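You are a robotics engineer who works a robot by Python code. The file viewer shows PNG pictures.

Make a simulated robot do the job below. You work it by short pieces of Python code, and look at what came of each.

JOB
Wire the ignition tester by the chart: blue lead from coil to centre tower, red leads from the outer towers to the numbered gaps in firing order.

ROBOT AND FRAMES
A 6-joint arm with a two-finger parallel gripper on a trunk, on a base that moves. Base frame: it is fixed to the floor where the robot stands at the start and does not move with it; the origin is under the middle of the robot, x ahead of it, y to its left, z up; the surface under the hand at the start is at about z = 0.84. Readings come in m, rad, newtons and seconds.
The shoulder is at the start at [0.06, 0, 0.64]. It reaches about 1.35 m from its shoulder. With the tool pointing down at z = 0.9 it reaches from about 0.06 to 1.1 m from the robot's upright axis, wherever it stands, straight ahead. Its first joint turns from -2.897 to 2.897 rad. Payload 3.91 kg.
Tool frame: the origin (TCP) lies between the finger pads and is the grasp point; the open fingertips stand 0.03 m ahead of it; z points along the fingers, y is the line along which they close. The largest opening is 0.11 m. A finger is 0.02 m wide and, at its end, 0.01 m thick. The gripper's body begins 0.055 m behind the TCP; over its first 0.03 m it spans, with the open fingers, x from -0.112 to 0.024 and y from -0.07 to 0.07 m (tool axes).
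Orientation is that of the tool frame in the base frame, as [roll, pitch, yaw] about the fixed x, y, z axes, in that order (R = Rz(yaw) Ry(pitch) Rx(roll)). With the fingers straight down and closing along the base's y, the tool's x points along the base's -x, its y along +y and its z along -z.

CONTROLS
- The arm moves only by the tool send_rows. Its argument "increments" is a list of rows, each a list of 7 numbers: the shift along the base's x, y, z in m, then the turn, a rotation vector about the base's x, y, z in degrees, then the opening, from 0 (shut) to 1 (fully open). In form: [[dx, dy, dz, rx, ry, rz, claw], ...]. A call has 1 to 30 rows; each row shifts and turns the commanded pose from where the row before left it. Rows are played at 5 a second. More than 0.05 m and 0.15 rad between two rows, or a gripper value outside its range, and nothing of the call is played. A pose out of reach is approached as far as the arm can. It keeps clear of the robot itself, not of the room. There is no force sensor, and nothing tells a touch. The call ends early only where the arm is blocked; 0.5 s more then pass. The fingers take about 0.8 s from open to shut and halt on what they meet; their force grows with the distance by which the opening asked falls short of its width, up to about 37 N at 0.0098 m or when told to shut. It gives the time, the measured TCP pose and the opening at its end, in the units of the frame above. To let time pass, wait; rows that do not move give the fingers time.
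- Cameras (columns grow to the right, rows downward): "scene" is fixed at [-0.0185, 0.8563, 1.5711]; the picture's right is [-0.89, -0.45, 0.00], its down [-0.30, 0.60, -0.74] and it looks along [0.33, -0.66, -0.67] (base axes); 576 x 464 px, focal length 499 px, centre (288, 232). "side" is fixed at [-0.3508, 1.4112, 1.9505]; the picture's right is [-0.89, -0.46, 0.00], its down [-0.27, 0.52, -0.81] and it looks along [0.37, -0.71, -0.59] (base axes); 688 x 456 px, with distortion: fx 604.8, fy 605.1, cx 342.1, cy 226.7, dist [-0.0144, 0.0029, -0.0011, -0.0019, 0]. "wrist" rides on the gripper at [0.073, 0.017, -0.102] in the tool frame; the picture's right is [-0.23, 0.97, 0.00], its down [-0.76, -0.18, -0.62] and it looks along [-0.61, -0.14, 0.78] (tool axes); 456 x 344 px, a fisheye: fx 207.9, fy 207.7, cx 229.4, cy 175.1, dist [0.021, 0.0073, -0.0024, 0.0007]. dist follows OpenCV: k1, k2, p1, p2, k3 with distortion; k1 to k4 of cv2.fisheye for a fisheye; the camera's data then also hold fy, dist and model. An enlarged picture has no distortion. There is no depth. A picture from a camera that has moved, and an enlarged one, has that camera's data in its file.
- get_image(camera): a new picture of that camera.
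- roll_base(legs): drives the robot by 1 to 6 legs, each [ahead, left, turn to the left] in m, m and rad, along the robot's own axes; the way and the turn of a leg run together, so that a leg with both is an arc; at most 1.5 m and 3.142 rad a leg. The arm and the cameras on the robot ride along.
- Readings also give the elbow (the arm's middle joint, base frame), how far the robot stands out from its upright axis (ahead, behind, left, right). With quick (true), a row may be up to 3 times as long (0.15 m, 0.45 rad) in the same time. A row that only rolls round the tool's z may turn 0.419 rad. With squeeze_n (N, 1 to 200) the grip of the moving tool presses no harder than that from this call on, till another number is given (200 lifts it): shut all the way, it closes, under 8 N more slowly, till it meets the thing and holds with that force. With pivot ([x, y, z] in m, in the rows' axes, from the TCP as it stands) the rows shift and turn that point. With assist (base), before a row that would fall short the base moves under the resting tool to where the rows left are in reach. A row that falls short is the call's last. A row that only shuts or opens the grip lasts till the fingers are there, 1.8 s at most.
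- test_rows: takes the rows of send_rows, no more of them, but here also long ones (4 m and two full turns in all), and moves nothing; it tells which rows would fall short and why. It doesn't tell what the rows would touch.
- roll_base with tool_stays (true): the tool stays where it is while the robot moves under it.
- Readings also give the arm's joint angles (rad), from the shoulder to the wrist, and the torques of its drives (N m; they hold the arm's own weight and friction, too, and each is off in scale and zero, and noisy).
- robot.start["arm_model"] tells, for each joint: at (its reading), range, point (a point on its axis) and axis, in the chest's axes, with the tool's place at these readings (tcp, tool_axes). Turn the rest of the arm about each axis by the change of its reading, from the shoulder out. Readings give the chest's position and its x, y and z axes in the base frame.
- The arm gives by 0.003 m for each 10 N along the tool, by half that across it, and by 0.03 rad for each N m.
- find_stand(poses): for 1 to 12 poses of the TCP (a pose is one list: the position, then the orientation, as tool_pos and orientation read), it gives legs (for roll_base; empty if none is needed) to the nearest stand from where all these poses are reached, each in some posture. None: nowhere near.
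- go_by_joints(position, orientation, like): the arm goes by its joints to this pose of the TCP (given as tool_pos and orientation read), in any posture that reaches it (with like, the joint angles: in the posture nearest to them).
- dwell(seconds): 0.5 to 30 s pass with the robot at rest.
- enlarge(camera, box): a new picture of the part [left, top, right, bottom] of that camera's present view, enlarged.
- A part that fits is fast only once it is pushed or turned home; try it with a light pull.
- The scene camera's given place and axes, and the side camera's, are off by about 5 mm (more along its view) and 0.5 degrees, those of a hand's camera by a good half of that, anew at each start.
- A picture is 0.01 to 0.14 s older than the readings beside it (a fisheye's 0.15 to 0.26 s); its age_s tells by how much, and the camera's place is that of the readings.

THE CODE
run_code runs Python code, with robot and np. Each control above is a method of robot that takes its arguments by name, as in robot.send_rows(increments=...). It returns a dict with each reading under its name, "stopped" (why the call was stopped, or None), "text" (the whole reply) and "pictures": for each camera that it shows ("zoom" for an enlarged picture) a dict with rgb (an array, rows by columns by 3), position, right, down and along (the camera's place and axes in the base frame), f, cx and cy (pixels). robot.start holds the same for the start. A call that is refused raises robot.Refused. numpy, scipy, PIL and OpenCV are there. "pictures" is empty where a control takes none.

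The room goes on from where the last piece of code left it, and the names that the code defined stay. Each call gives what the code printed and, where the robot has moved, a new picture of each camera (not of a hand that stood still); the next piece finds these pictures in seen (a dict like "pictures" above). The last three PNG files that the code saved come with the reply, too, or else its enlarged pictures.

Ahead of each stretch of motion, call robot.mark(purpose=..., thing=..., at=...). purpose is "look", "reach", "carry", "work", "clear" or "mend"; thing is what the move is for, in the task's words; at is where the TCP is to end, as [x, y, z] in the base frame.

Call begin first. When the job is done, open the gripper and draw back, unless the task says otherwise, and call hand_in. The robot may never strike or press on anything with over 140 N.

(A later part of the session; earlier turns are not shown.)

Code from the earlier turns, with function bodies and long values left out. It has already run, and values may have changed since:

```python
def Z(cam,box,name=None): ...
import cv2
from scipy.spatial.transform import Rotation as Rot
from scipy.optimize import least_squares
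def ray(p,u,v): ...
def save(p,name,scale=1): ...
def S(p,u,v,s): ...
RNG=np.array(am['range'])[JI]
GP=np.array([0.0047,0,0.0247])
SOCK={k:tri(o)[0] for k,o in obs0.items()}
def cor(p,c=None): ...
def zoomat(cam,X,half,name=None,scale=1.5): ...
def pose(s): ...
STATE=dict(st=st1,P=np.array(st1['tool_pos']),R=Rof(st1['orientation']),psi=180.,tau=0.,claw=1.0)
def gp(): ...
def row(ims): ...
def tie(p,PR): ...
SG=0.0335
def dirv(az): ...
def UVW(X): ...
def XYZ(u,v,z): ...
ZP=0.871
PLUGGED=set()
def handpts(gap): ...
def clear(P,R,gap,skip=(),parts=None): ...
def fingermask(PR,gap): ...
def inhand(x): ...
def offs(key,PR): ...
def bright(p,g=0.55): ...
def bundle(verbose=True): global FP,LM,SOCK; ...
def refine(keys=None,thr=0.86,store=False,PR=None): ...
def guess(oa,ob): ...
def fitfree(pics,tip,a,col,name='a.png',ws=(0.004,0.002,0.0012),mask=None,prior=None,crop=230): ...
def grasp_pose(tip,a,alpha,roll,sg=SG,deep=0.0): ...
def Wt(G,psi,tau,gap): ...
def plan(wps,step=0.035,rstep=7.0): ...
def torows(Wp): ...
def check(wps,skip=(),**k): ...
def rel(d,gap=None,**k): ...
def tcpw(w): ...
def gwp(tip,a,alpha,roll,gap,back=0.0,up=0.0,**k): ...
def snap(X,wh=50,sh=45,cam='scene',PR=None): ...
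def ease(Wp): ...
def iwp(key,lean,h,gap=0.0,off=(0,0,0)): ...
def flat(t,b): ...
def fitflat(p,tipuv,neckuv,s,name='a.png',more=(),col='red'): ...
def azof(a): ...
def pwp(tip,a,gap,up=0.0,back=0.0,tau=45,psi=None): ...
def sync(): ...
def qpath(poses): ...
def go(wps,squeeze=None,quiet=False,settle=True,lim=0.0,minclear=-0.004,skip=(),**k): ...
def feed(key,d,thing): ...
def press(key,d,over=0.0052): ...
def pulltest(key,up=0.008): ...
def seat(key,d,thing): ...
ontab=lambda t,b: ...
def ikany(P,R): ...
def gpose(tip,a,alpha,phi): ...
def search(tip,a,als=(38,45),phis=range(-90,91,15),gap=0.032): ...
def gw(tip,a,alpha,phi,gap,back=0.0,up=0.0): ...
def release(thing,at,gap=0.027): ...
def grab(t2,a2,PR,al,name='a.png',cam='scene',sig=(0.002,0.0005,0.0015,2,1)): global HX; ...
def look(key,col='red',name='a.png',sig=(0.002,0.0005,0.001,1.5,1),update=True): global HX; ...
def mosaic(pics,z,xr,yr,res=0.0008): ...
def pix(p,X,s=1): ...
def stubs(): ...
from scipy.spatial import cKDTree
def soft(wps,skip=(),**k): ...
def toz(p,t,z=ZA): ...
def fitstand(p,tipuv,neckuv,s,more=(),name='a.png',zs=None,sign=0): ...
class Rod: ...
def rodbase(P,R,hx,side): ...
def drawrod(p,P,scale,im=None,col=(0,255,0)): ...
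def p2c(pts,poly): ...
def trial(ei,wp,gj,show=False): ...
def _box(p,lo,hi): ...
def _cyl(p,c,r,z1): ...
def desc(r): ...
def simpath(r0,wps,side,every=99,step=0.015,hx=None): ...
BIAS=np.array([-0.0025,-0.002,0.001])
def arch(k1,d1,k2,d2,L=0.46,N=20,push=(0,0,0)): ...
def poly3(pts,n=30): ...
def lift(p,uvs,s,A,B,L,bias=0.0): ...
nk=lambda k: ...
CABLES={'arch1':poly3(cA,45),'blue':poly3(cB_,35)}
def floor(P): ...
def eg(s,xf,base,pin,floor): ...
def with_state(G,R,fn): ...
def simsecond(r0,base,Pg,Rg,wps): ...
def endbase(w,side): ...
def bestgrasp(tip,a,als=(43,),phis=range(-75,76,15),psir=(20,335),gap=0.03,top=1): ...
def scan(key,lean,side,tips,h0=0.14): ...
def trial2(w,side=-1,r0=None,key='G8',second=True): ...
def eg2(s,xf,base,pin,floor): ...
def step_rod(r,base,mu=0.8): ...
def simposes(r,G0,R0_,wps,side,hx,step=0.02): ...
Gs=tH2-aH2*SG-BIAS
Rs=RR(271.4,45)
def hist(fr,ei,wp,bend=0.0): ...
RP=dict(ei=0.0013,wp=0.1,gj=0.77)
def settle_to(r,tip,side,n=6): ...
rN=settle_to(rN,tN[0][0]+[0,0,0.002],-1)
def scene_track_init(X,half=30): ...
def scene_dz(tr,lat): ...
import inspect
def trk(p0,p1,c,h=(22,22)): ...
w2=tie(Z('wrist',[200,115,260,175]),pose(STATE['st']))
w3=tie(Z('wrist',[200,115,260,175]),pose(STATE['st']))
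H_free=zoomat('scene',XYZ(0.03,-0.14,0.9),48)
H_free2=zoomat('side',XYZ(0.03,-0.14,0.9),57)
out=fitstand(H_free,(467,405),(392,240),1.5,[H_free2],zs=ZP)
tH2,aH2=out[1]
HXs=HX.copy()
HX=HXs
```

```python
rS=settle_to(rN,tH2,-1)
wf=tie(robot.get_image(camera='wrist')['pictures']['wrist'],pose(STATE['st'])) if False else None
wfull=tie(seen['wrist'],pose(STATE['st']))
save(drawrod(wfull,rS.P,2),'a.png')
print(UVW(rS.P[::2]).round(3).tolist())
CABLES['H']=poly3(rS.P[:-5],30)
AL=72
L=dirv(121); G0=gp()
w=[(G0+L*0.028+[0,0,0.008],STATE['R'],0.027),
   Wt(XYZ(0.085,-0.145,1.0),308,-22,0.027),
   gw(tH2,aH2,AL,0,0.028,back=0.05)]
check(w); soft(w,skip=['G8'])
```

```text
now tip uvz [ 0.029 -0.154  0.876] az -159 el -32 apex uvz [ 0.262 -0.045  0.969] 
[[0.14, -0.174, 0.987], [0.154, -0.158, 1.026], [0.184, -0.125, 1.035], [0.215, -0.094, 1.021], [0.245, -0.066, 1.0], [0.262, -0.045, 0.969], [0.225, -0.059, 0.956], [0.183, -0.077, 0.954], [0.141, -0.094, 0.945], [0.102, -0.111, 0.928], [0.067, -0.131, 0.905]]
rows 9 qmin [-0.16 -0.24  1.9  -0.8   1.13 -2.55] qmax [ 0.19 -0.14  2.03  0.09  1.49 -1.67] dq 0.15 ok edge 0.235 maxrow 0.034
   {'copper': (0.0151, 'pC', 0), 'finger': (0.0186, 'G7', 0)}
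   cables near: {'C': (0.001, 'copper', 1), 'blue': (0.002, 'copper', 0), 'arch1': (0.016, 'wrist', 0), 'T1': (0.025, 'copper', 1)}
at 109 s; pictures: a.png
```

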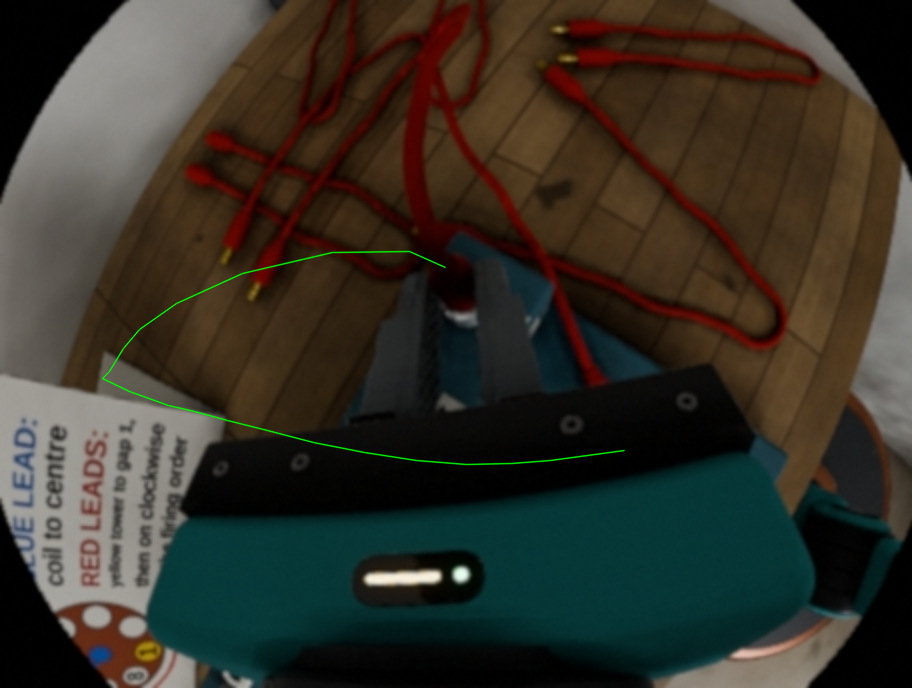

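```python
Hn=tH2-aH2*0.053
uvs=[(418,200),(415,150),(428,85),(455,25),(470,12),(442,60),(455,120),(492,182),(540,250),(568,325)]
rays=[ray(cor(wfull),u/2,v/2) for u,v in uvs]; A=SOCK['G8']+[0,0,0.039]
def ptsf(x): return np.vstack([A-[0,0,.02],A,[o+d*m for m,(o,d) in zip(x,rays)],Hn,Hn+aH2*0.02])
def resf(x):
    P=ptsf(x); e=np.diff(P,axis=0); l=np.linalg.norm(e,axis=1); t=e/l[:,None]
    return np.r_[(np.diff(t,axis=0)/np.sqrt((l[1:]+l[:-1])/2)[:,None]).ravel(),(l[1:-1].sum()-0.41)*300]
x=least_squares(resf,np.array([.11,.11,.13,.2,.25,.27,.27,.26,.25,.25])).x; PH=ptsf(x)[1:-1]; print(UVW(PH).round(3).tolist())
CABLES['H']=poly3(PH[:-2],30)
sc=robot.get_image(camera='scene')['pictures']['scene']
save(drawrod(sc,PH,2)[100:500,300:900],'a.png',1.5)
w=[Wt(G0+L*0.020+[0,0,0.008],301,-36,0.027),
   Wt(XYZ(0.09,-0.165,0.995),308,-15,0.027),
   gw(tH2,aH2,AL,0,0.028,back=0.05)]
check(w); soft(w,skip=['G8'])
```

```text
[[0.14, -0.175, 0.987], [0.145, -0.181, 1.019], [0.147, -0.189, 1.03], [0.149, -0.201, 1.04], [0.151, -0.217, 1.046], [0.191, -0.275, 0.992], [0.212, -0.273, 0.955], [0.204, -0.262, 0.92], [0.173, -0.246, 0.896], [0.129, -0.226, 0.888], [0.095, -0.197, 0.886], [0.073, -0.184, 0.885]]
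rows 9 qmin [-0.1  -0.21  1.88 -0.68  1.12 -2.55] qmax [ 0.19 -0.14  1.99  0.09  1.49 -1.77] dq 0.13 ok edge 0.235 maxrow 0.026
   {'finger': (0.0039, 'pG8', 0), 'copper': (0.0315, 'T6', 0)}
   cables near: {'H': (0.014, 'cam', 8), 'blue': (0.021, 'copper', 0)}
at 109 s; pictures: a.png
```

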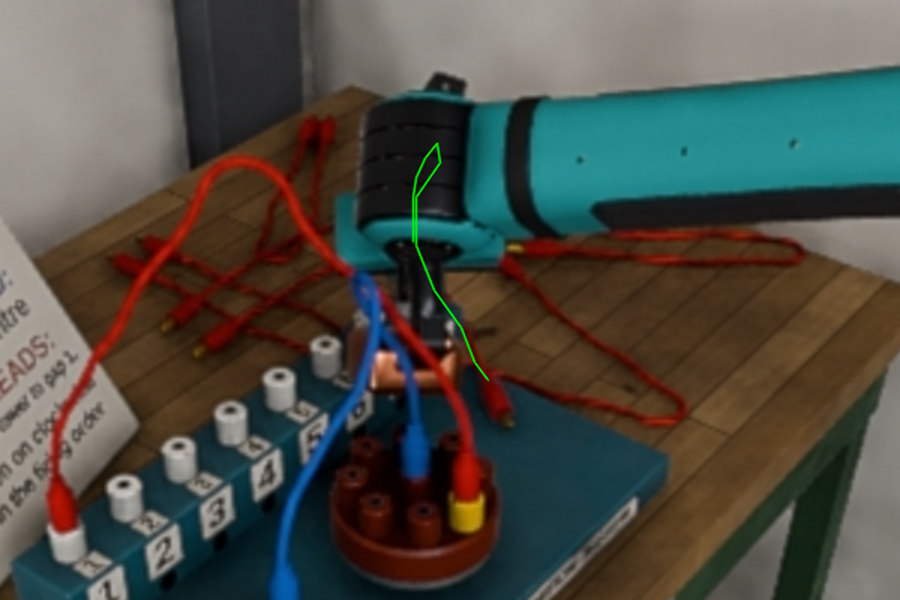

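```python
release('red lead',tcpw(w[0]),0.027)
G0=gp(); w[0]=Wt(G0+L*0.020+[0,0,0.008],301,-36,0.027)
robot.mark(purpose='reach',thing='red lead',at=tcpw(gw(tH2,aH2,AL,0,0.028)))
go(w)
PR=refine(); wa,sa=snap(tH2-aH2*0.025,PR=PR)
t2,a2=fitfree([wa],tH2,aH2,'red',mask=fingermask(PR,0.028),prior=lambda t,b:np.array([(t[2]-tH2[2])/0.001,(b[2]-aH2[2])/0.03]))
save(sa,'b.png')
```

```text
t 112.8 gp [0.3309 0.0059 0.933 ] err mm [-2.  -1.9  2.4] rot [ 0.03  0.16 -0.05] gap 0.0273 tq [-1.37, -10.11, 1.98, -27.38, 0.0, 0.92, 0.0]
holes ['G6', 'G7', 'G5'] res 0.14 vs reading [-1.2 -0.2  0.2] vs cmd [-3.2 -2.2  2.6] sd [0.18 0.38 0.5 ]
tip [0.3111 0.0252 0.8731] uvz [ 0.0287 -0.1534  0.8731] az 135.6 el -11.4 e 0.06
at 113 s; pictures: scene, wrist, side, a.png, b.png
```

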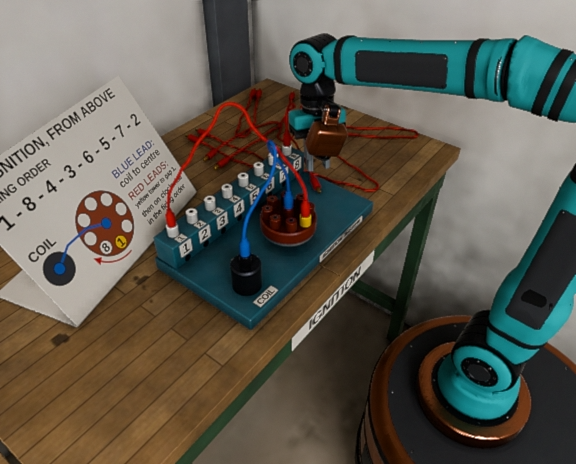

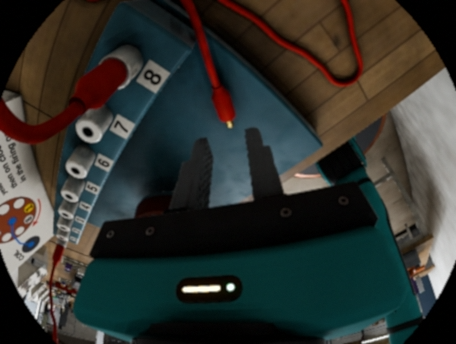

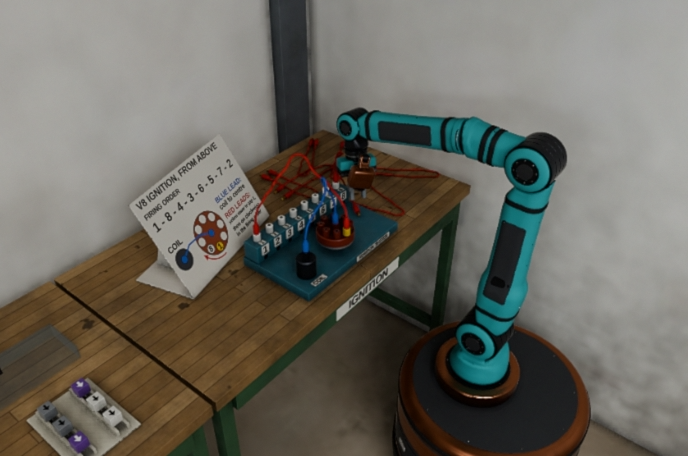

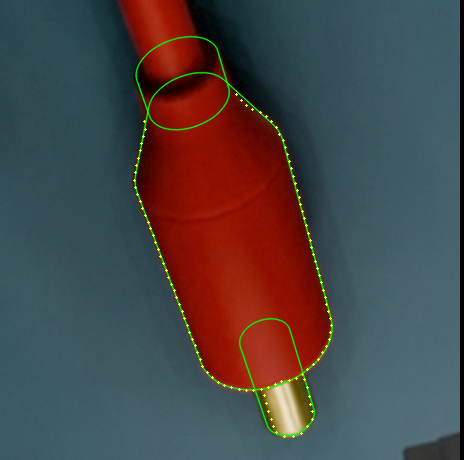

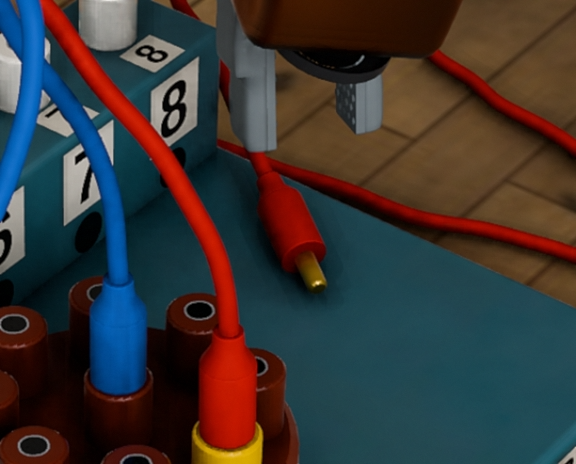

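```python
t2,a2=fitfree([wa,sa],tH2,aH2,'red',mask=fingermask(PR,0.028))
G=t2-a2*SG; print('grip pt',G,'over plate',G[2]-ZP)
P_,R_,h_=gpose(t2,a2,AL,0); print(clear(P_,R_,0.026)[:3], 'rot diff',np.degrees(Rot.from_matrix(R_@PR[1].T).as_rotvec()))
```

```text
tip [0.312  0.0238 0.8755] uvz [ 0.0299 -0.1547  0.8755] az 135.7 el -11.9 e 0.12
grip pt [0.3355 0.0009 0.8824] over plate 0.011437893031640556
[(0.0056, 'finger', 'plate'), (0.0163, 'rail', 'G7'), (0.0257, 'body', 'pG8')] rot diff [-2.3464 -2.5633  0.9812]
at 113 s; pictures: a.png
```

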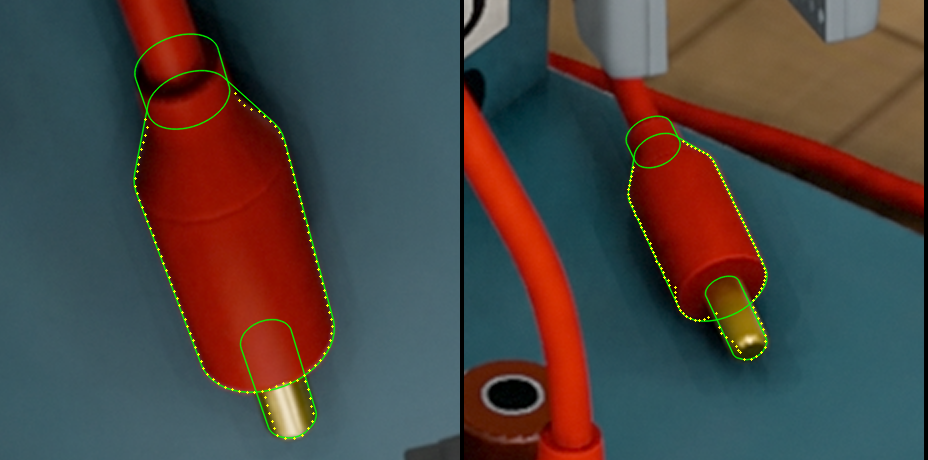

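```python
grab(t2,a2,PR,AL)
```

```text
dG [ 0.0058 -0.0048 -0.0507] axis in tool [-0.9304  0.0162  0.3661]
t 115.0 gp [0.3381 0.0014 0.8805] err mm [-0.6 -1.7  0.6] rot [-0.    0.28 -0.03] gap 0.0153 tq [-1.76, -12.24, 2.72, -26.51, 0.16, 0.84, 0.02]
HX [-0.17  0.02  0.92] [68.8  0.2] e 0.07
at 115 s; pictures: scene, wrist, side, a.png
```

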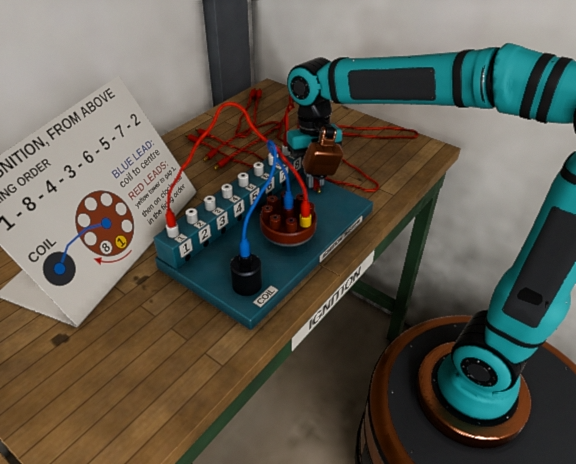

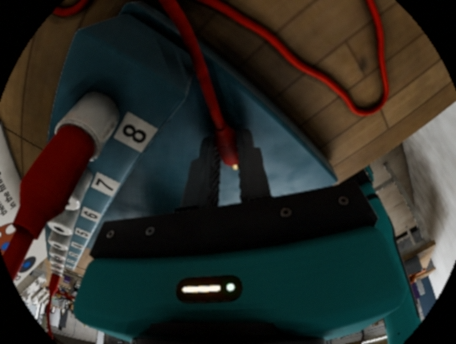

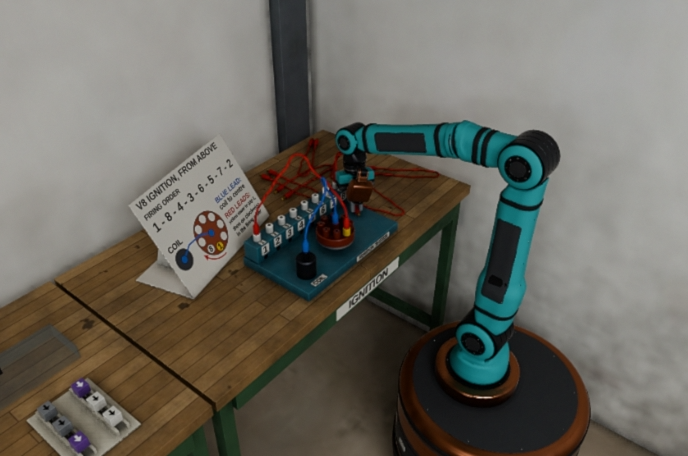

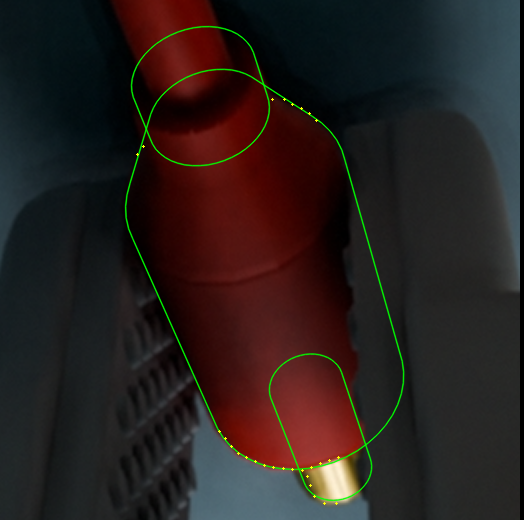

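```python
CABLES.pop('H')
g0=UVW(gp())[0]; print(g0)
w=[Wt(XYZ(g0[0]-0.012,g0[1]-0.002,0.925),315,8,0),
   Wt(XYZ(-0.04,-0.155,0.995),320,-18,0),
   iwp(XYZ(-0.10,-0.05,0.951),143,0.035),
   iwp(XYZ(-0.085,0.04,0.951),140,0.018),
   iwp('T2',140,0.010,off=dirv(140)*0.015),iwp('T2',140,0.007)]
check(w,skip=['T2']); soft(w)
```

```text
[ 0.06   -0.17    0.8798]
rows 18 qmin [-0.96 -0.63  1.96 -1.24  1.17 -2.56] qmax [ 0.19 -0.14  2.35  0.09  1.53 -1.25] dq 0.15 ok edge 0.235 maxrow 0.035
   {'finger': (0.0053, 'pT1', 17), 'rail': (0.0377, 'pG8', 0), 'body': (0.0381, 'pG8', 0)}
   cables near: {'G8': (0.017, 'wrist', 0), 'T1': (0.013, 'finger', 17), 'arch1': (0.011, 'finger', 17)}
at 115 s; pictures: none, as the robot has not moved
```

```python
robot.mark(purpose='carry',thing='red lead',at=tcpw(w[-1]))
go(w,skip=['T2'])
PR,d=look('T2')
```

```text
t 119.5 gp [0.2899 0.2155 0.9909] err mm [-1.6 -1.7 -0. ] rot [ 0.12 -0.01  0.08] gap 0.0153 tq [-1.47, -2.73, 2.02, -25.6, -1.41, 1.02, -0.08]
holes ['T8', 'T6', 'T7', 'G5', 'G3', 'G4', 'G2', 'G7'] res 0.71 vs reading [-1.  -0.3 -0.1] vs cmd [-2.6 -2.  -0.2] sd [0.05 0.07 0.11]
in hand [-0.06 -0.04  1.05] [69.3 -0.8] e 0.07
tip-hole mm [0.14 0.61 5.71] axis [ 0.002  0.016 -1.   ]
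at 120 s; pictures: scene, wrist, side, a.png
```

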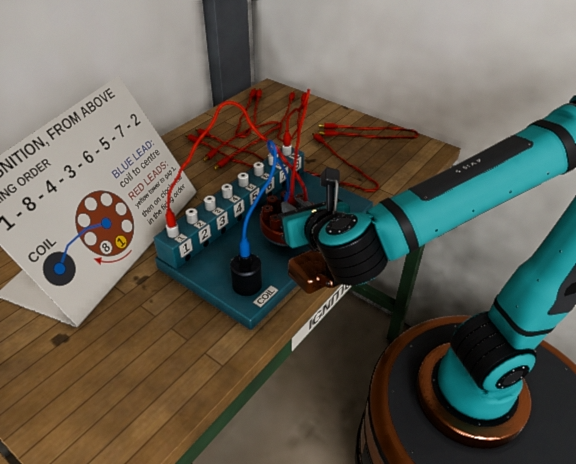

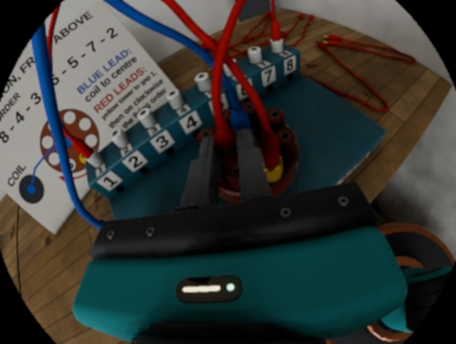

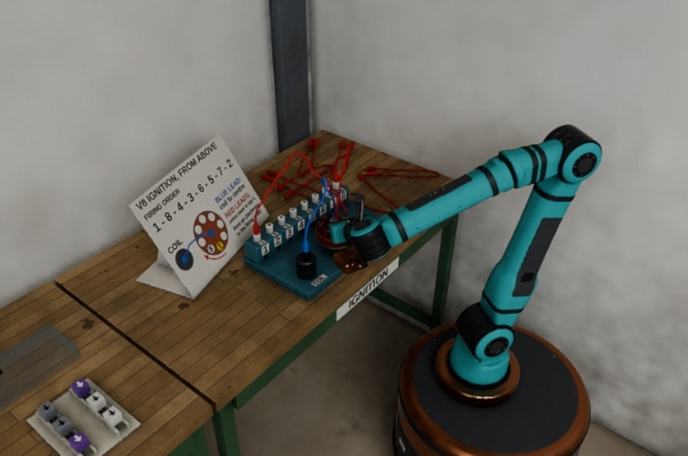

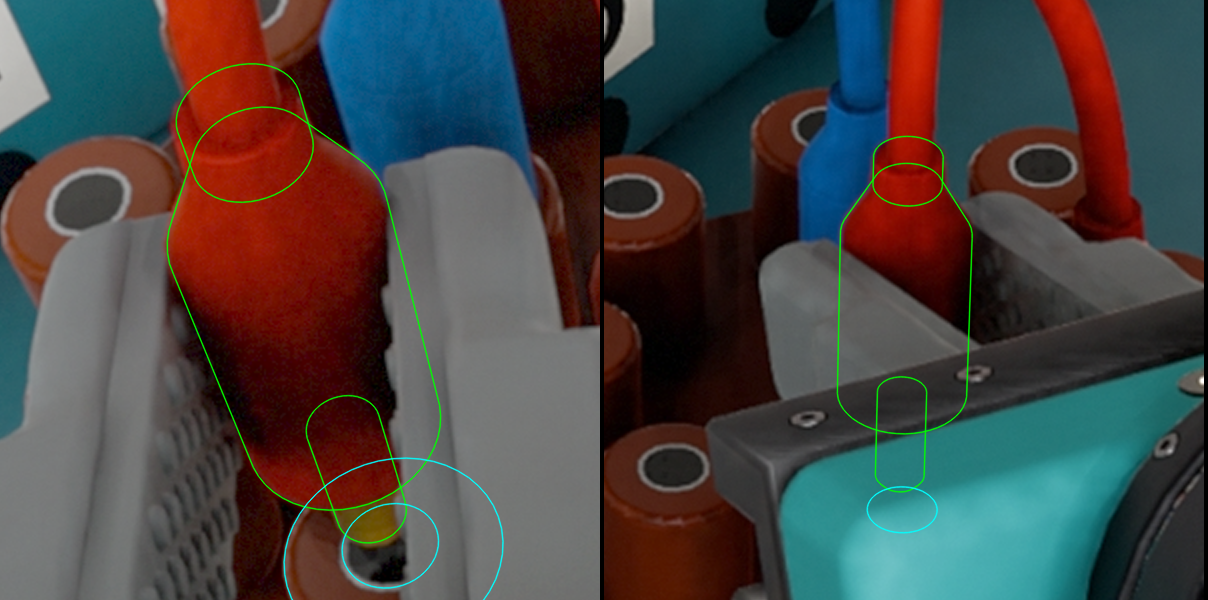

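```python
d=seat('T2',d,'red lead')
w_=tie(Z('wrist',[195,110,265,180]),pose(STATE['st'])); save(bright(w_),'a.png')
```

```text
t 121.0 gp [0.2898 0.2149 0.9804] err mm [-1.5 -1.8  1.2] rot [-0.06 -0.15 -0.08] gap 0.0153 tq [-2.03, -1.79, 2.46, -24.86, -0.6, 0.52, -0.07]
holes ['T4', 'T6', 'T7', 'T8', 'G5', 'G3', 'G4', 'G2', 'G7'] res 0.65 vs reading [-0.8  0.   0.6] vs cmd [-2.3 -1.8  1.7] sd [0.07 0.08 0.12]
tip-hole mm [ 0.42  0.17 -4.09] axis [ 0.003  0.014 -1.   ]
t 122.3 gp [0.2892 0.2144 0.9699] err mm [-2.1 -2.3  5.9] rot [-0.39 -0.7   0.07] gap 0.0153 tq [-2.28, 0.31, 2.54, -15.56, 1.97, -0.49, -0.14]
holes ['T4', 'T6', 'T7', 'T8', 'G5', 'G3', 'G4', 'G2', 'G7'] res 0.30 vs reading [-0.4  0.6 -0.4] vs cmd [-2.5 -1.7  5.5] sd [0.05 0.07 0.08]
tip-hole mm [  0.46   0.09 -15.62] axis [ 0.012  0.009 -1.   ]
t 123.3 gp [0.2895 0.2141 0.9699] err mm [-1.9 -2.6 -2. ] rot [0.35 0.1  0.12] gap 0.0153 tq [-2.12, -5.88, 3.23, -31.92, -2.66, 2.58, -0.18]
holes ['T4', 'T6', 'T7', 'T8', 'G5', 'G3', 'G4', 'G2', 'G7'] res 0.48 vs reading [-0.3  0.6 -0.4] vs cmd [-2.2 -2.  -2.4] sd [0.05 0.07 0.09]
tip-hole mm [  0.32   0.15 -15.55] axis [-0.001  0.021 -1.   ]
HOLDS T2
at 123 s; pictures: scene, wrist, side, a.png
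```

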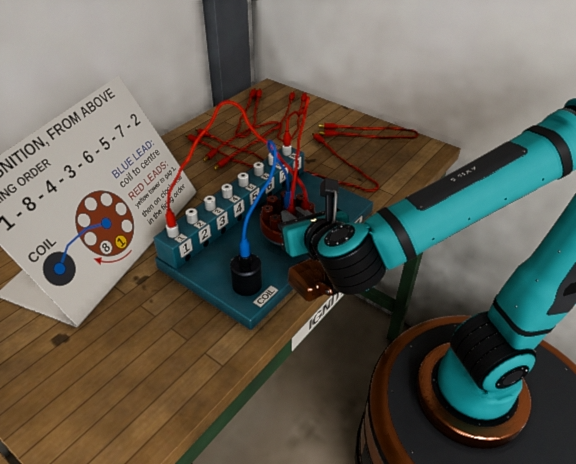

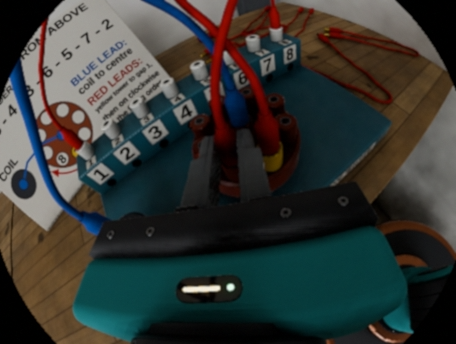

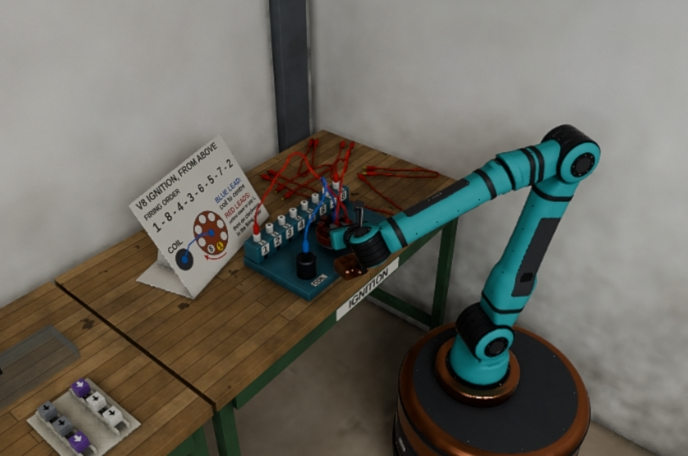

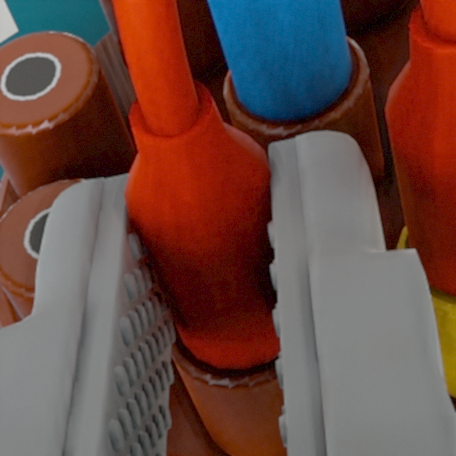

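```python
pA=Z('scene',[200,70,344,186]); pB=Z('scene',[300,90,444,206]); pC=Z('scene',[180,80,360,225])
qA=Z('side',[250,120,400,219])
save(pA,'a.png',2); save(pB,'b.png',2); save(qA,'c.png',1.7)
wT2=tie(seen['wrist'],refine())
```

```text
holes ['T4', 'T6', 'T7', 'T8', 'G3', 'G4', 'G5', 'G2', 'G7'] res 0.18 vs reading [-0.3  0.6 -0.4] vs cmd [-2.2 -2.  -2.4] sd [0.05 0.07 0.09]
at 123 s; pictures: a.png, b.png, c.png
```

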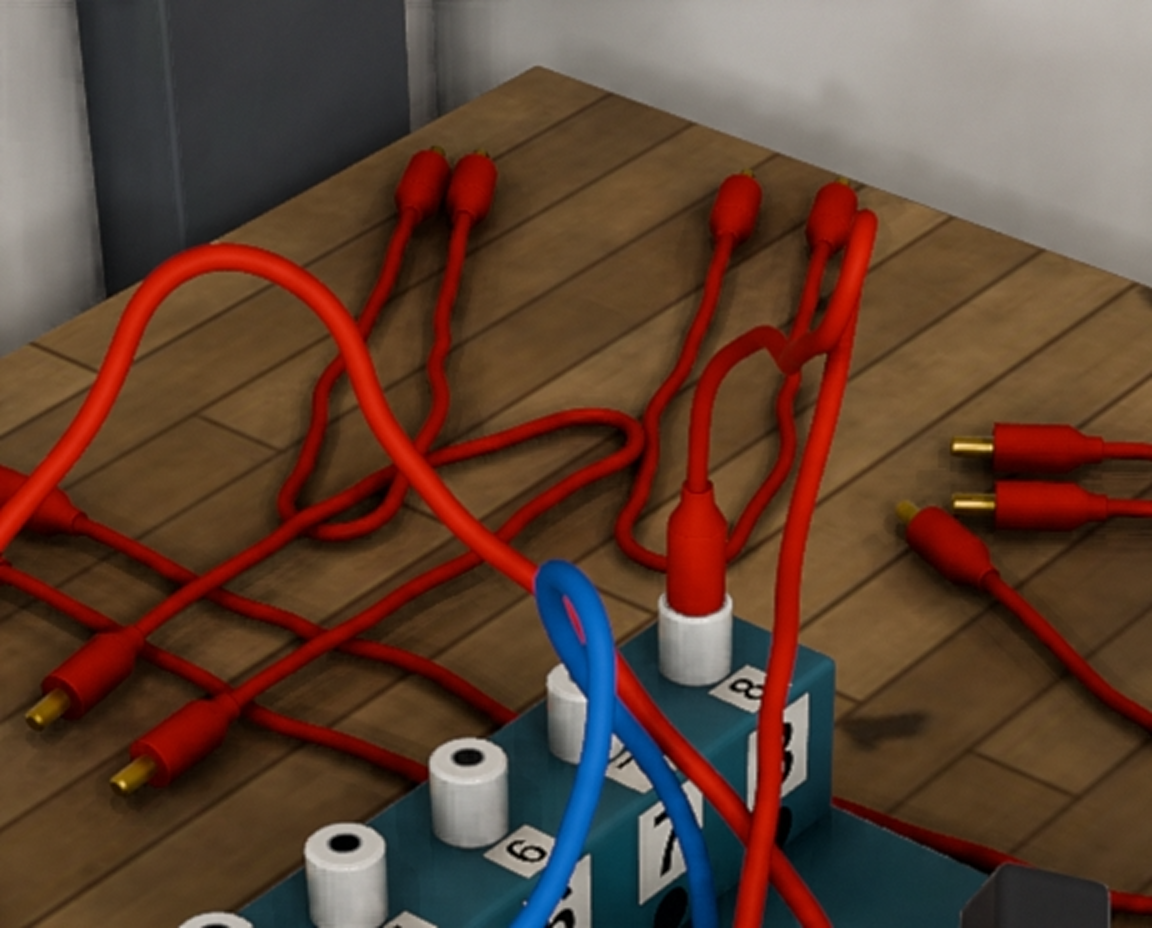

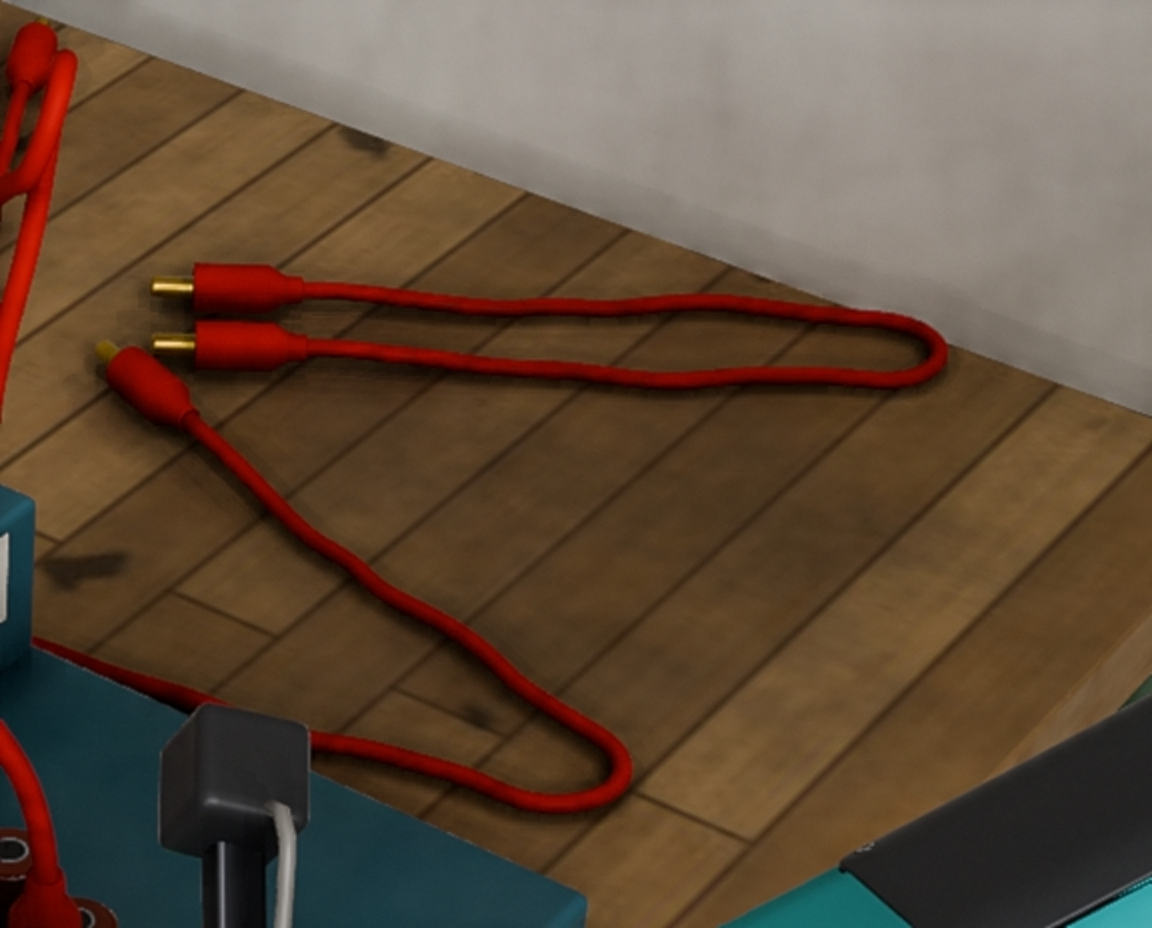

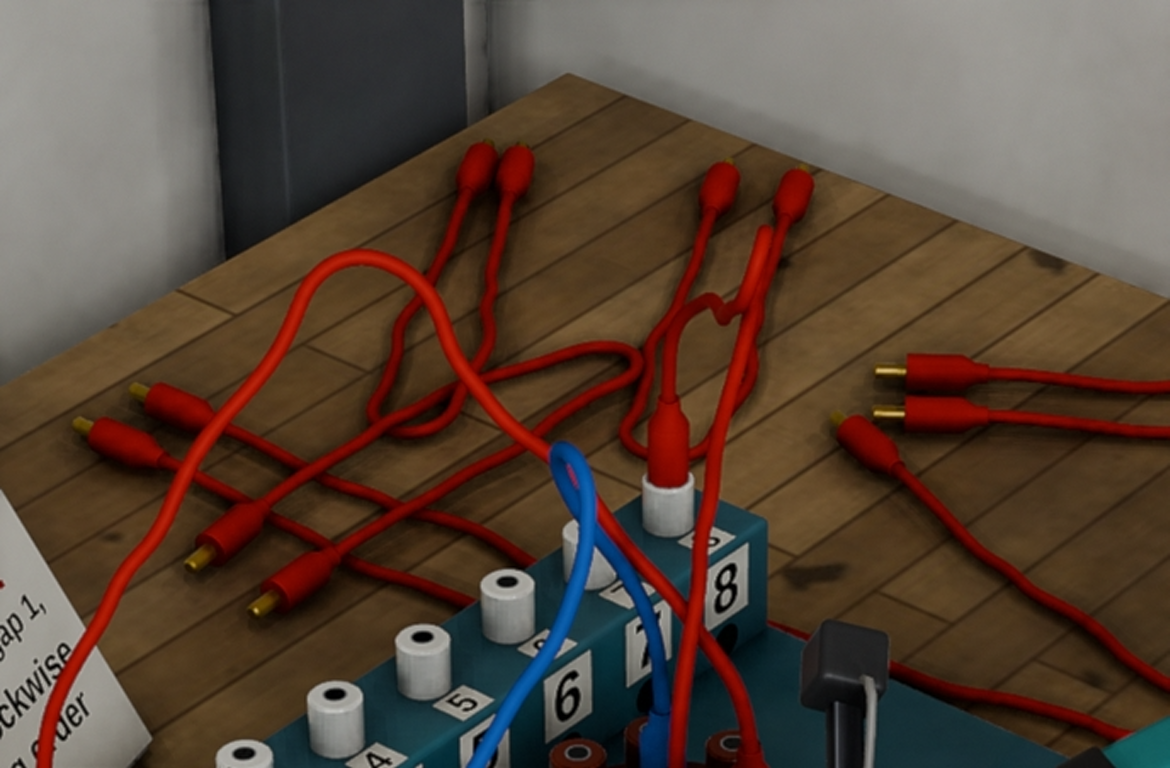

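```python
uvs=[(700,400),(725,355),(765,335),(790,360),(825,340),(850,270),(865,220),(850,310),(825,400),(800,510),(782,620),(765,770),(750,900)]
def tri2(a,b): 
    o1,d1=ray(cor(pA),*S(pA,*a,2)[1:]); o2,d2=ray(cor(qA),*S(qA,*b,1.7)[1:]); t=np.linalg.lstsq(np.stack([d1,-d2],1),o2-o1,rcond=None)[0]; return UVW(o1+d1*t[0])[0].round(3)
print('apexH',tri2((866,213),(765,227)),'kink',tri2((790,370),(724,323)),'bend',tri2((765,327),(712,294)),'G8neck',tri2((697,483),(668,400)),'apex1',tri2((222,244),(358,251)),'blue',tri2((560,561),(567,443)))
PH=lift(pA,uvs,2,SOCK['G8']+[0,0,0.039],SOCK['T2']+[0,0,0.039],0.41); print(UVW(PH).round(3).tolist())
def table(key,plugged,als=(38,45,60),leans=range(0,360,15)):
    global HX,PLUGGED
    sv,sp=HX.copy(),PLUGGED; PLUGGED=set(plugged)
    st=np.vstack([[SOCK[k]+[0,0,z] for z in np.arange(0.04,0.086,0.009)] for k in PLUGGED]); hp=np.vstack(list(handpts(0.022).values())); T=cKDTree(hp)
    print(key)
    for al in als:
        HX=np.array([0,0,0,1000+al,1000.]); o=[]
        for lu in leans:
            w_=iwp(key,lu-10.85,-0.0145); R=w_[1]; P=w_[0]+BIAS-R@GP; c=clear(P,R,0.022,skip=[key])[0]
            if c[0]<-0.0005: continue
            ds=T.query((st-P)@R)[0].min(); q=ikany(P,R); bad=np.isnan(q).any() or ((q<RNG[:,0]+.03)|(q>RNG[:,1]-.03)).any()
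            o.append('%d:%d%s/%d%s'%(lu,c[0]*1000,c[1][0],ds*1000,'X' if bad else ''))
        print('  ',al,' '.join(o))
    HX,PLUGGED=sv,sp
pl=set(PLUGGED)
for a,b in [('T3','G4'),('T4','G3'),('T5','G6'),('T6','G5'),('T7','G7'),('T8','G2')]:
    table(a,pl); table(b,pl); pl|={a,b}
```

```text
apexH [ 0.031 -0.097  1.133] kink [ 0.074 -0.128  1.064] bend [ 0.109 -0.164  1.049] G8neck [ 0.137 -0.171  0.988] apex1 [0.102 0.04  1.158] blue [0.031 0.015 1.095]
[[0.14, -0.175, 0.987], [0.136, -0.172, 1.014], [0.125, -0.168, 1.033], [0.106, -0.161, 1.049], [0.086, -0.144, 1.056], [0.069, -0.135, 1.071], [0.055, -0.125, 1.099], [0.039, -0.109, 1.124], [0.019, -0.075, 1.122], [0.01, -0.054, 1.112], [0.002, -0.034, 1.096], [-0.006, -0.017, 1.079], [-0.016, 0.002, 1.053], [-0.023, 0.016, 1.028], [-0.029, 0.029, 0.99]]
T3
   38 0:11f/16 15:8f/22X 30:5f/26X 45:5f/15X 60:5f/2 75:3f/3 195:0f/2 210:0f/1X 285:0f/2 330:1f/8 345:6f/12
   45 0:5c/17X 15:2c/24X 30:4c/24X 45:4f/5X 60:4f/2X 75:3f/1 330:0f/8 345:5c/12
   60 
G4
   38 0:20f/87X 15:17f/74X 30:18f/59X 45:19f/36X 60:23f/26 75:8c/21 120:15c/26 135:19f/21 150:18f/21 165:5c/18 225:5c/17 240:11c/38 255:9c/33 270:8c/21 285:9c/14 300:15c/50 315:19f/79 330:18f/103 345:17f/104
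   45 0:19f/90X 15:18f/75X 30:15c/59X 45:18c/36X 60:19c/10X 75:0c/18 120:6c/10 135:15c/13 150:18c/12 240:8c/38 255:0c/30 285:0c/6 300:6c/50 315:19f/73 330:18f/103 345:18f/110X
   60 60:4c/5X 315:7c/71 330:16f/103X 345:11c/123X
T4
   38 30:0c/3X 45:0f/6X 60:1f/5 75:0f/5 150:0f/2 165:0f/1 240:0f/2 285:1f/8 300:6f/12 315:11f/6 330:8f/8
   45 60:1f/2X 75:1f/7 285:0f/8 300:6f/12 315:7c/5
   60 285:0f/8
G3
   38 0:19f/24X 15:17f/29X 30:15c/16X 45:18c/2X 60:20c/3 135:19f/2 150:6c/0 165:4c/2 180:3c/21 240:2f/2 255:5f/2 270:8c/5 285:5f/2 300:2f/1 315:3f/7 330:7f/12 345:13f/21
   45 0:10c/25X 15:9c/31X 30:3c/16X 45:7c/3X 60:15r/1X 135:15r/3 180:2c/12 255:0c/2 285:0c/2 315:1f/8 330:7f/16 345:13f/21X
   60 315:0f/8 330:7f/16X
T5
   38 195:0f/2 240:1f/2 255:6f/12 270:11f/16 285:8f/22 300:5f/22 315:5f/16 330:5f/1 345:3f/3
   45 240:0f/4 255:6f/12 270:11f/17 285:9f/24 300:5f/12
   60 240:0f/8 255:6f/14 270:10f/21 285:0c/10
G6
   38 0:20f/46X 15:17f/29X 30:18f/16X 45:19f/2 60:20c/3 180:5c/25 195:12c/29X 210:18f/16 225:19f/2 240:20c/3 315:19f/2 330:18f/16 345:17f/29X
   45 0:19f/52X 15:18f/31X 30:18f/16X 45:15r/3X 60:15r/1 195:8c/31 210:18f/16 225:15r/3 240:14c/1 315:15r/3 330:18f/16X 345:18f/31X
   60 0:18f/66X 15:4w/42X 45:3r/2X 195:2c/38 210:16f/19 225:3r/2 315:3r/2X 330:16f/19X 345:18f/42X
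T6
   38 75:0f/1 150:0f/2 195:1f/2X 210:6f/4 225:11f/9 240:8f/22 255:5f/27 270:5f/30 285:5f/25 300:3f/4 315:0f/6
   45 195:0f/4 210:6f/4 225:11f/14 240:9f/24 255:5f/28 270:4f/30 285:4f/25 300:3f/1 315:0f/3
   60 195:0f/4 210:6f/13 225:10f/21 240:9f/25 255:6f/27 270:4f/28 285:3f/21
G5
   38 0:19f/24X 15:13f/21X 30:7f/12X 45:3f/2X 60:2f/2 135:3f/2 210:5c/3 225:3f/7 240:2f/2 255:5f/2 300:2f/1 315:3f/7 330:7f/12 345:13f/21
   45 0:19f/25X 15:13f/21X 30:7f/16X 45:1f/3X 135:1f/3 225:1f/8 255:0c/2 315:1f/8 330:7f/16 345:13f/21X
   60 0:6w/27X 45:0f/2X 225:0f/8 315:0f/8X 330:7f/16X 345:13f/22X
T7
   38 105:0f/2 150:1f/1 165:6f/2 180:9f/2 195:8f/10X 210:5f/21 225:5f/30 240:5f/27 255:3f/22 270:0f/18 285:1f/12 300:0f/5
   45 150:0f/1 165:3f/2 180:7f/4 195:9f/14 210:5f/28 225:4f/30 240:4f/27 255:3f/23 270:0f/19 285:1f/14 300:1f/7
   60 180:5f/14 195:9f/23 210:6f/27 225:4f/28 240:3f/26 255:3f/22 270:0f/20 285:1f/17 300:1f/11
G7
   38 0:19f/24X 15:13f/21X 30:7f/12X 45:3f/2 60:2f/2 165:5c/21 180:19f/24 195:13f/21 210:7f/12 225:3f/7 240:2f/2 255:5f/2 270:11f/5 285:5f/2 300:2f/1 315:3f/7 330:7f/12 345:13f/21X
   45 0:19f/25X 15:13f/21X 30:7f/16X 45:1f/3X 165:3c/10 180:19f/25 195:13f/21 210:7f/16 225:1f/8 255:1f/2 270:7f/5 285:1f/2 315:1f/8 330:7f/16X 345:13f/21X
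   60 0:18f/27X 15:13f/21X 30:7f/16X 45:0f/2X 180:18f/26 195:13f/21 210:7f/16 225:0f/8 270:2f/10 315:0f/8X 330:7f/16X 345:13f/22X
T8
   38 105:0f/1 120:0f/2 195:0f/5 210:1f/12 225:0f/18 240:1f/12 255:0f/5 330:0f/2 345:0f/1
   45 195:1f/7 210:1f/14 225:0f/19 240:1f/14 255:1f/7
   60 195:1f/12 210:1f/17 225:0f/20 240:1f/17 255:1f/12
G2
   38 0:9c/24X 15:9c/21X 30:3c/12X 45:3f/7X 60:2f/2X 75:5f/2 90:11f/5 105:5f/2 120:2f/1 135:3f/7 150:7f/12 195:7c/20 315:3f/2 330:7f/12 345:13f/21
   45 75:1f/2X 90:7f/5 105:1f/2 135:1f/8 150:7f/16 195:7c/10 315:1f/3 330:7f/16 345:8c/21X
   60 90:2f/10X 135:0f/8 150:7f/6 315:0f/2 330:4w/16X
at 123 s; pictures: none, as the robot has not moved
```

```python
print(Gs,Rs)
CABLES['H']=poly3(PH,40)
tB1,aB1=fitflat(pA,(28,723),(140,632),2,more=[qA],name='a.png'); tB2,aB2=fitflat(pA,(113,789),(232,700),2,more=[qA],name='b.png')
```

```text
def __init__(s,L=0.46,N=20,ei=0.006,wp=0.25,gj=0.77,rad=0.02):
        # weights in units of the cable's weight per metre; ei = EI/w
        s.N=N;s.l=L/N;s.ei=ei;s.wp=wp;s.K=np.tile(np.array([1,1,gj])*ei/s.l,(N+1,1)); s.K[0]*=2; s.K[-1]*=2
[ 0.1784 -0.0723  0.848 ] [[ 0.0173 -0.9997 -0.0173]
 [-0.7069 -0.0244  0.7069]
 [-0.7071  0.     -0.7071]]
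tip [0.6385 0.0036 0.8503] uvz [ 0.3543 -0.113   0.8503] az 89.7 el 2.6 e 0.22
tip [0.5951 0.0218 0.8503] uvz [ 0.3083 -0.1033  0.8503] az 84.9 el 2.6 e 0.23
at 123 s; pictures: a.png, b.png
```

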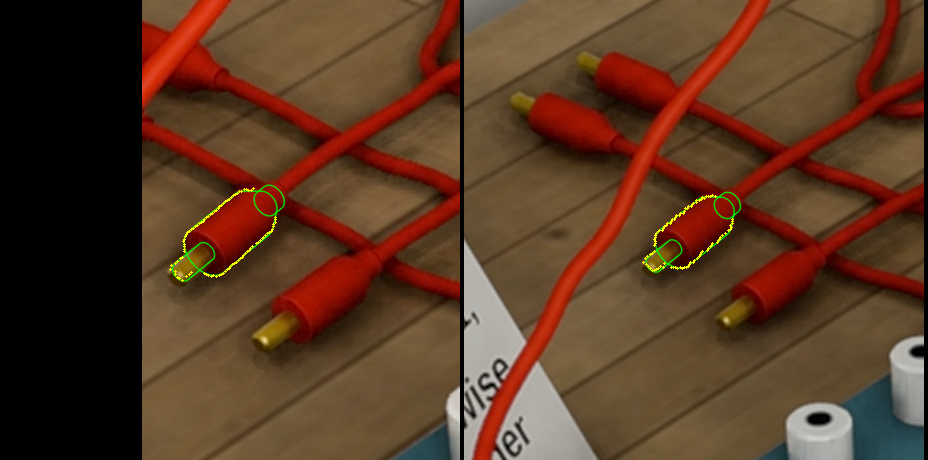

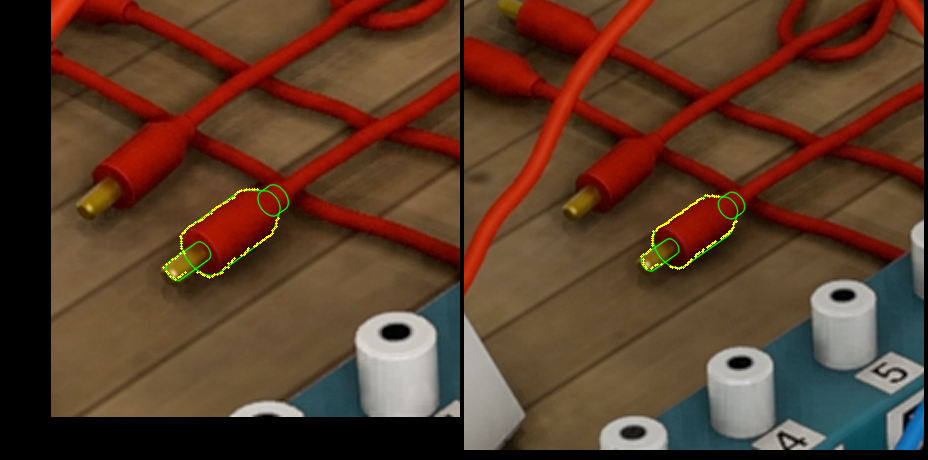

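```python
import time
HX=np.array([0,0,0,1045,1000.])
def simlead(tip,a,side,wps,tau=45,show=False,fr=None,mu=None):
    r=Rod(**RP)
    if fr is not None: r.fr=fr
    G,R,_=pwp(tip,a,0,tau=tau); step_rod(r,rodbase(G+BIAS-R@GP,R,HX,side))
    poses=with_state(G,R,lambda:torows(plan(wps,step=0.02,rstep=8))[1]); r.hist=[]
    for i,(P,R) in enumerate(poses):
        step_rod(r,rodbase(P+BIAS,R,HX,side),**({} if mu is None else {'mu':mu})); r.hist.append(r.P.copy())
        if show and i%show==show-1: print('     ',i,desc(r))
    return r
def grasps(r,key,als=(40,45,55,70)):
    sv=key in PLUGGED; PLUGGED.add(key); o=[bestgrasp(r.P[-1],r.a,als=(al,),phis=range(-60,61,15)) for al in als]
    if not sv: PLUGGED.discard(key)
    return [x[0] for x in o if x]
t0=time.time()
for nm,tip,a,side in (('outer',tB1,aB1,1),('inner',tB2,aB2,-1)):
    G,R,_=pwp(tip,a,0); g=UVW(G)[0]
    for lean in (124,135):
        w=[Wt(G+[0,0,0.05],azof(a)+180,38,0),Wt(XYZ(g[0]-0.05,g[1]+0.03,0.985),290,-15,0),iwp(XYZ(0.195,-0.03,0.9476),lean,0.04),iwp('G4',lean,0.012),iwp('G4',lean,-0.0145)]
        r=simlead(tip,a,side,w); print(nm,lean,desc(r),grasps(r,'G4'))
print(time.time()-t0)
```

```text
outer 124 tip uvz [ 0.247 -0.08   0.843] az 12 el -41 apex uvz [ 0.097 -0.168  1.051]  [(0.019, 40, -15, 181), (0.024, 45, -15, 182), (0.026, 55, 0, 192), (0.019, 70, 0, 192)]
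outer 135 tip uvz [ 0.259 -0.082  0.843] az -2 el -46 apex uvz [ 0.117 -0.157  1.058]  [(0.03, 40, 0, 178), (0.03, 45, 0, 178), (0.03, 55, 0, 178), (0.026, 70, 0, 178)]
inner 124 tip uvz [ 0.31  -0.025  0.843] az 32 el -33 apex uvz [ 0.151 -0.172  1.014]  [(0.013, 40, -30, 189), (0.013, 45, -30, 191), (0.014, 55, -30, 196), (0.007, 70, -15, 207)]
inner 135 tip uvz [ 0.312 -0.024  0.843] az 33 el -33 apex uvz [ 0.152 -0.171  1.012]  [(0.013, 40, -30, 190), (0.013, 45, -30, 192), (0.014, 55, -30, 197), (0.004, 70, -15, 208)]
13.942216157913208
at 123 s; pictures: none, as the robot has not moved
```

```python
pl=set(PLUGGED)
table('T3',pl|{'G4'},als=(25,32,38,45),leans=list(range(320,360,5))+list(range(0,85,10)))
pl|={'T3','G4'}
table('G3',pl,als=(38,45),leans=range(125,190,5))
table('T4',pl|{'G3'},als=(32,38,45,52),leans=range(280,335,5))
```

```text
T3
   25 320:0f/4 325:1f/6 330:3f/8 335:4f/10 340:6f/11 345:7f/4 350:8f/4 355:8f/4 0:9f/4 10:9c/3 20:8f/13 30:8f/25 40:8f/26 50:8f/17 60:8f/15 70:5f/22 80:2f/16
   32 320:0f/4 325:0f/6 330:0f/8 335:3f/10 340:5f/10 345:0c/1 350:0c/2 355:0c/4 0:0c/2 10:0c/4 20:4c/14 30:6f/27 40:6f/26 50:6f/15 60:6f/4 70:5f/10 80:2f/17
   38 330:1f/8 335:2f/10 340:2c/11 20:4c/19X 30:5f/20X 40:5f/15X 50:5f/14 60:5f/2 70:5f/5 80:2f/6
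   45 330:0f/8 335:2f/10 340:2c/11 20:3c/11X 30:4c/14X 40:4f/5X 50:4f/3X 60:4f/2X 70:5f/4 80:2f/5
G3
   38 125:4c/2 130:12c/4 135:19f/2 140:17c/7 145:7c/8 150:6c/0 155:6c/0 160:6c/1 165:4c/2 170:1c/4 175:4c/11 180:3c/21
   45 125:2c/3 130:11c/4 135:15r/3 140:14c/6 145:0c/8 175:2c/11 180:2c/12
T4
   32 280:0f/6 285:0f/8 290:3f/10 295:5f/11 300:7f/12 305:8f/13 310:9f/12 315:10f/9 320:10f/7 325:9f/10 330:8f/15
   38 285:1f/8 290:2f/10 295:4f/11 300:6f/12 305:8f/13 310:9f/12 315:11f/6 320:10f/2 325:9f/3 330:8f/8
   45 285:0f/8 290:2f/10 295:4f/11 300:6f/12 305:8f/13 310:8c/12 315:7c/5
   52 285:0f/9 290:1f/10 295:4f/11 300:4c/13
at 123 s; pictures: none, as the robot has not moved
```

```python
def plot(rs,name='a.png',xr=(-0.15,0.5),yr=(-0.5,0.25),k=1000):
    im=np.full((int((xr[1]-xr[0])*k),int((yr[1]-yr[0])*k),3),255,np.uint8); f=lambda U:np.stack([(yr[1]-U[:,1])*k,(xr[1]-U[:,0])*k],1).astype(np.int32)
    for lo,hi in (([-0.081,-0.21],[0.17,0.21]),([0.104,-0.2],[0.162,0.2]),([0.246,-0.018],[0.5,0.25])):
        a=f(np.array([lo,hi])); cv2.rectangle(im,tuple(map(int,a[0])),tuple(map(int,a[1])),(150,150,150),1)
    for k_,X in SOCK.items(): cv2.circle(im,tuple(map(int,f(UVW(X))[0])),10,(0,0,0),-1 if k_ in PLUGGED else 1)
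    for c,X in CABLES.items(): cv2.polylines(im,[f(UVW(X))],False,(200,200,200),3)
    cols=[(255,0,0),(0,150,0),(0,0,255),(200,120,0),(160,0,160),(0,160,160),(0,0,0),(120,120,0)]
    for r,c in zip(rs,cols):
        P=UVW(r if isinstance(r,np.ndarray) else r.P); cv2.polylines(im,[f(P)],False,c,1,cv2.LINE_AA); cv2.polylines(im,[f(P[-2:])],False,c,6)
    save(im,name)
tip,a,side=tB1,aB1,1
G,R,_=pwp(tip,a,0); g=UVW(G)[0]; rs=[]
paths={'A':[Wt(G+[0,0,0.05],270,38,0),Wt(XYZ(g[0]-0.03,g[1]+0.04,0.985),300,-15,0),iwp(XYZ(0.24,-0.04,0.9476),135,0.035),iwp(XYZ(0.17,0.0,0.9476),127,0.025),iwp('G4',124,0.012),iwp('G4',124,-0.0145)],
 'B':[Wt(G+[0,0,0.05],270,38,0),Wt(XYZ(g[0]-0.03,g[1]+0.07,0.985),310,-10,0),iwp(XYZ(0.25,0.01,0.9476),150,0.035),iwp(XYZ(0.18,0.02,0.9476),138,0.025),iwp('G4',127,0.012),iwp('G4',127,-0.0145)]}
for nm,w in paths.items():
    for fr,mu in ((0.003,0.8),(0.001,0.5),(0.006,1.2)):
        r=simlead(tip,a,side,w,fr=fr,mu=mu); rs.append(r); print(nm,fr,mu,desc(r),grasps(r,'G4',(42,)))
plot(rs)
```

```text
A 0.003 0.8 tip uvz [ 0.249 -0.092  0.842] az 11 el -84 apex uvz [ 0.263 -0.091  1.114]  [(0.021, 42, -30, 164)]
A 0.001 0.5 tip uvz [ 0.223 -0.108  0.843] az -117 el -9 apex uvz [0.268 0.145 0.934]  []
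A 0.006 1.2 tip uvz [ 0.263 -0.044  0.842] az 18 el -38 apex uvz [ 0.108 -0.166  1.028]  [(0.022, 42, -15, 186)]
B 0.003 0.8 tip uvz [ 0.249 -0.084  0.843] az -110 el -20 apex uvz [0.266 0.162 0.963]  [(-0.0, 42, -15, 58)]
B 0.001 0.5 tip uvz [ 0.215 -0.119  0.843] az -120 el -8 apex uvz [0.278 0.132 0.932]  []
B 0.006 1.2 tip uvz [ 0.29  -0.065  0.843] az 12 el -45 apex uvz [ 0.15  -0.166  1.051]  [(0.026, 42, -15, 181)]
at 123 s; pictures: a.png
```

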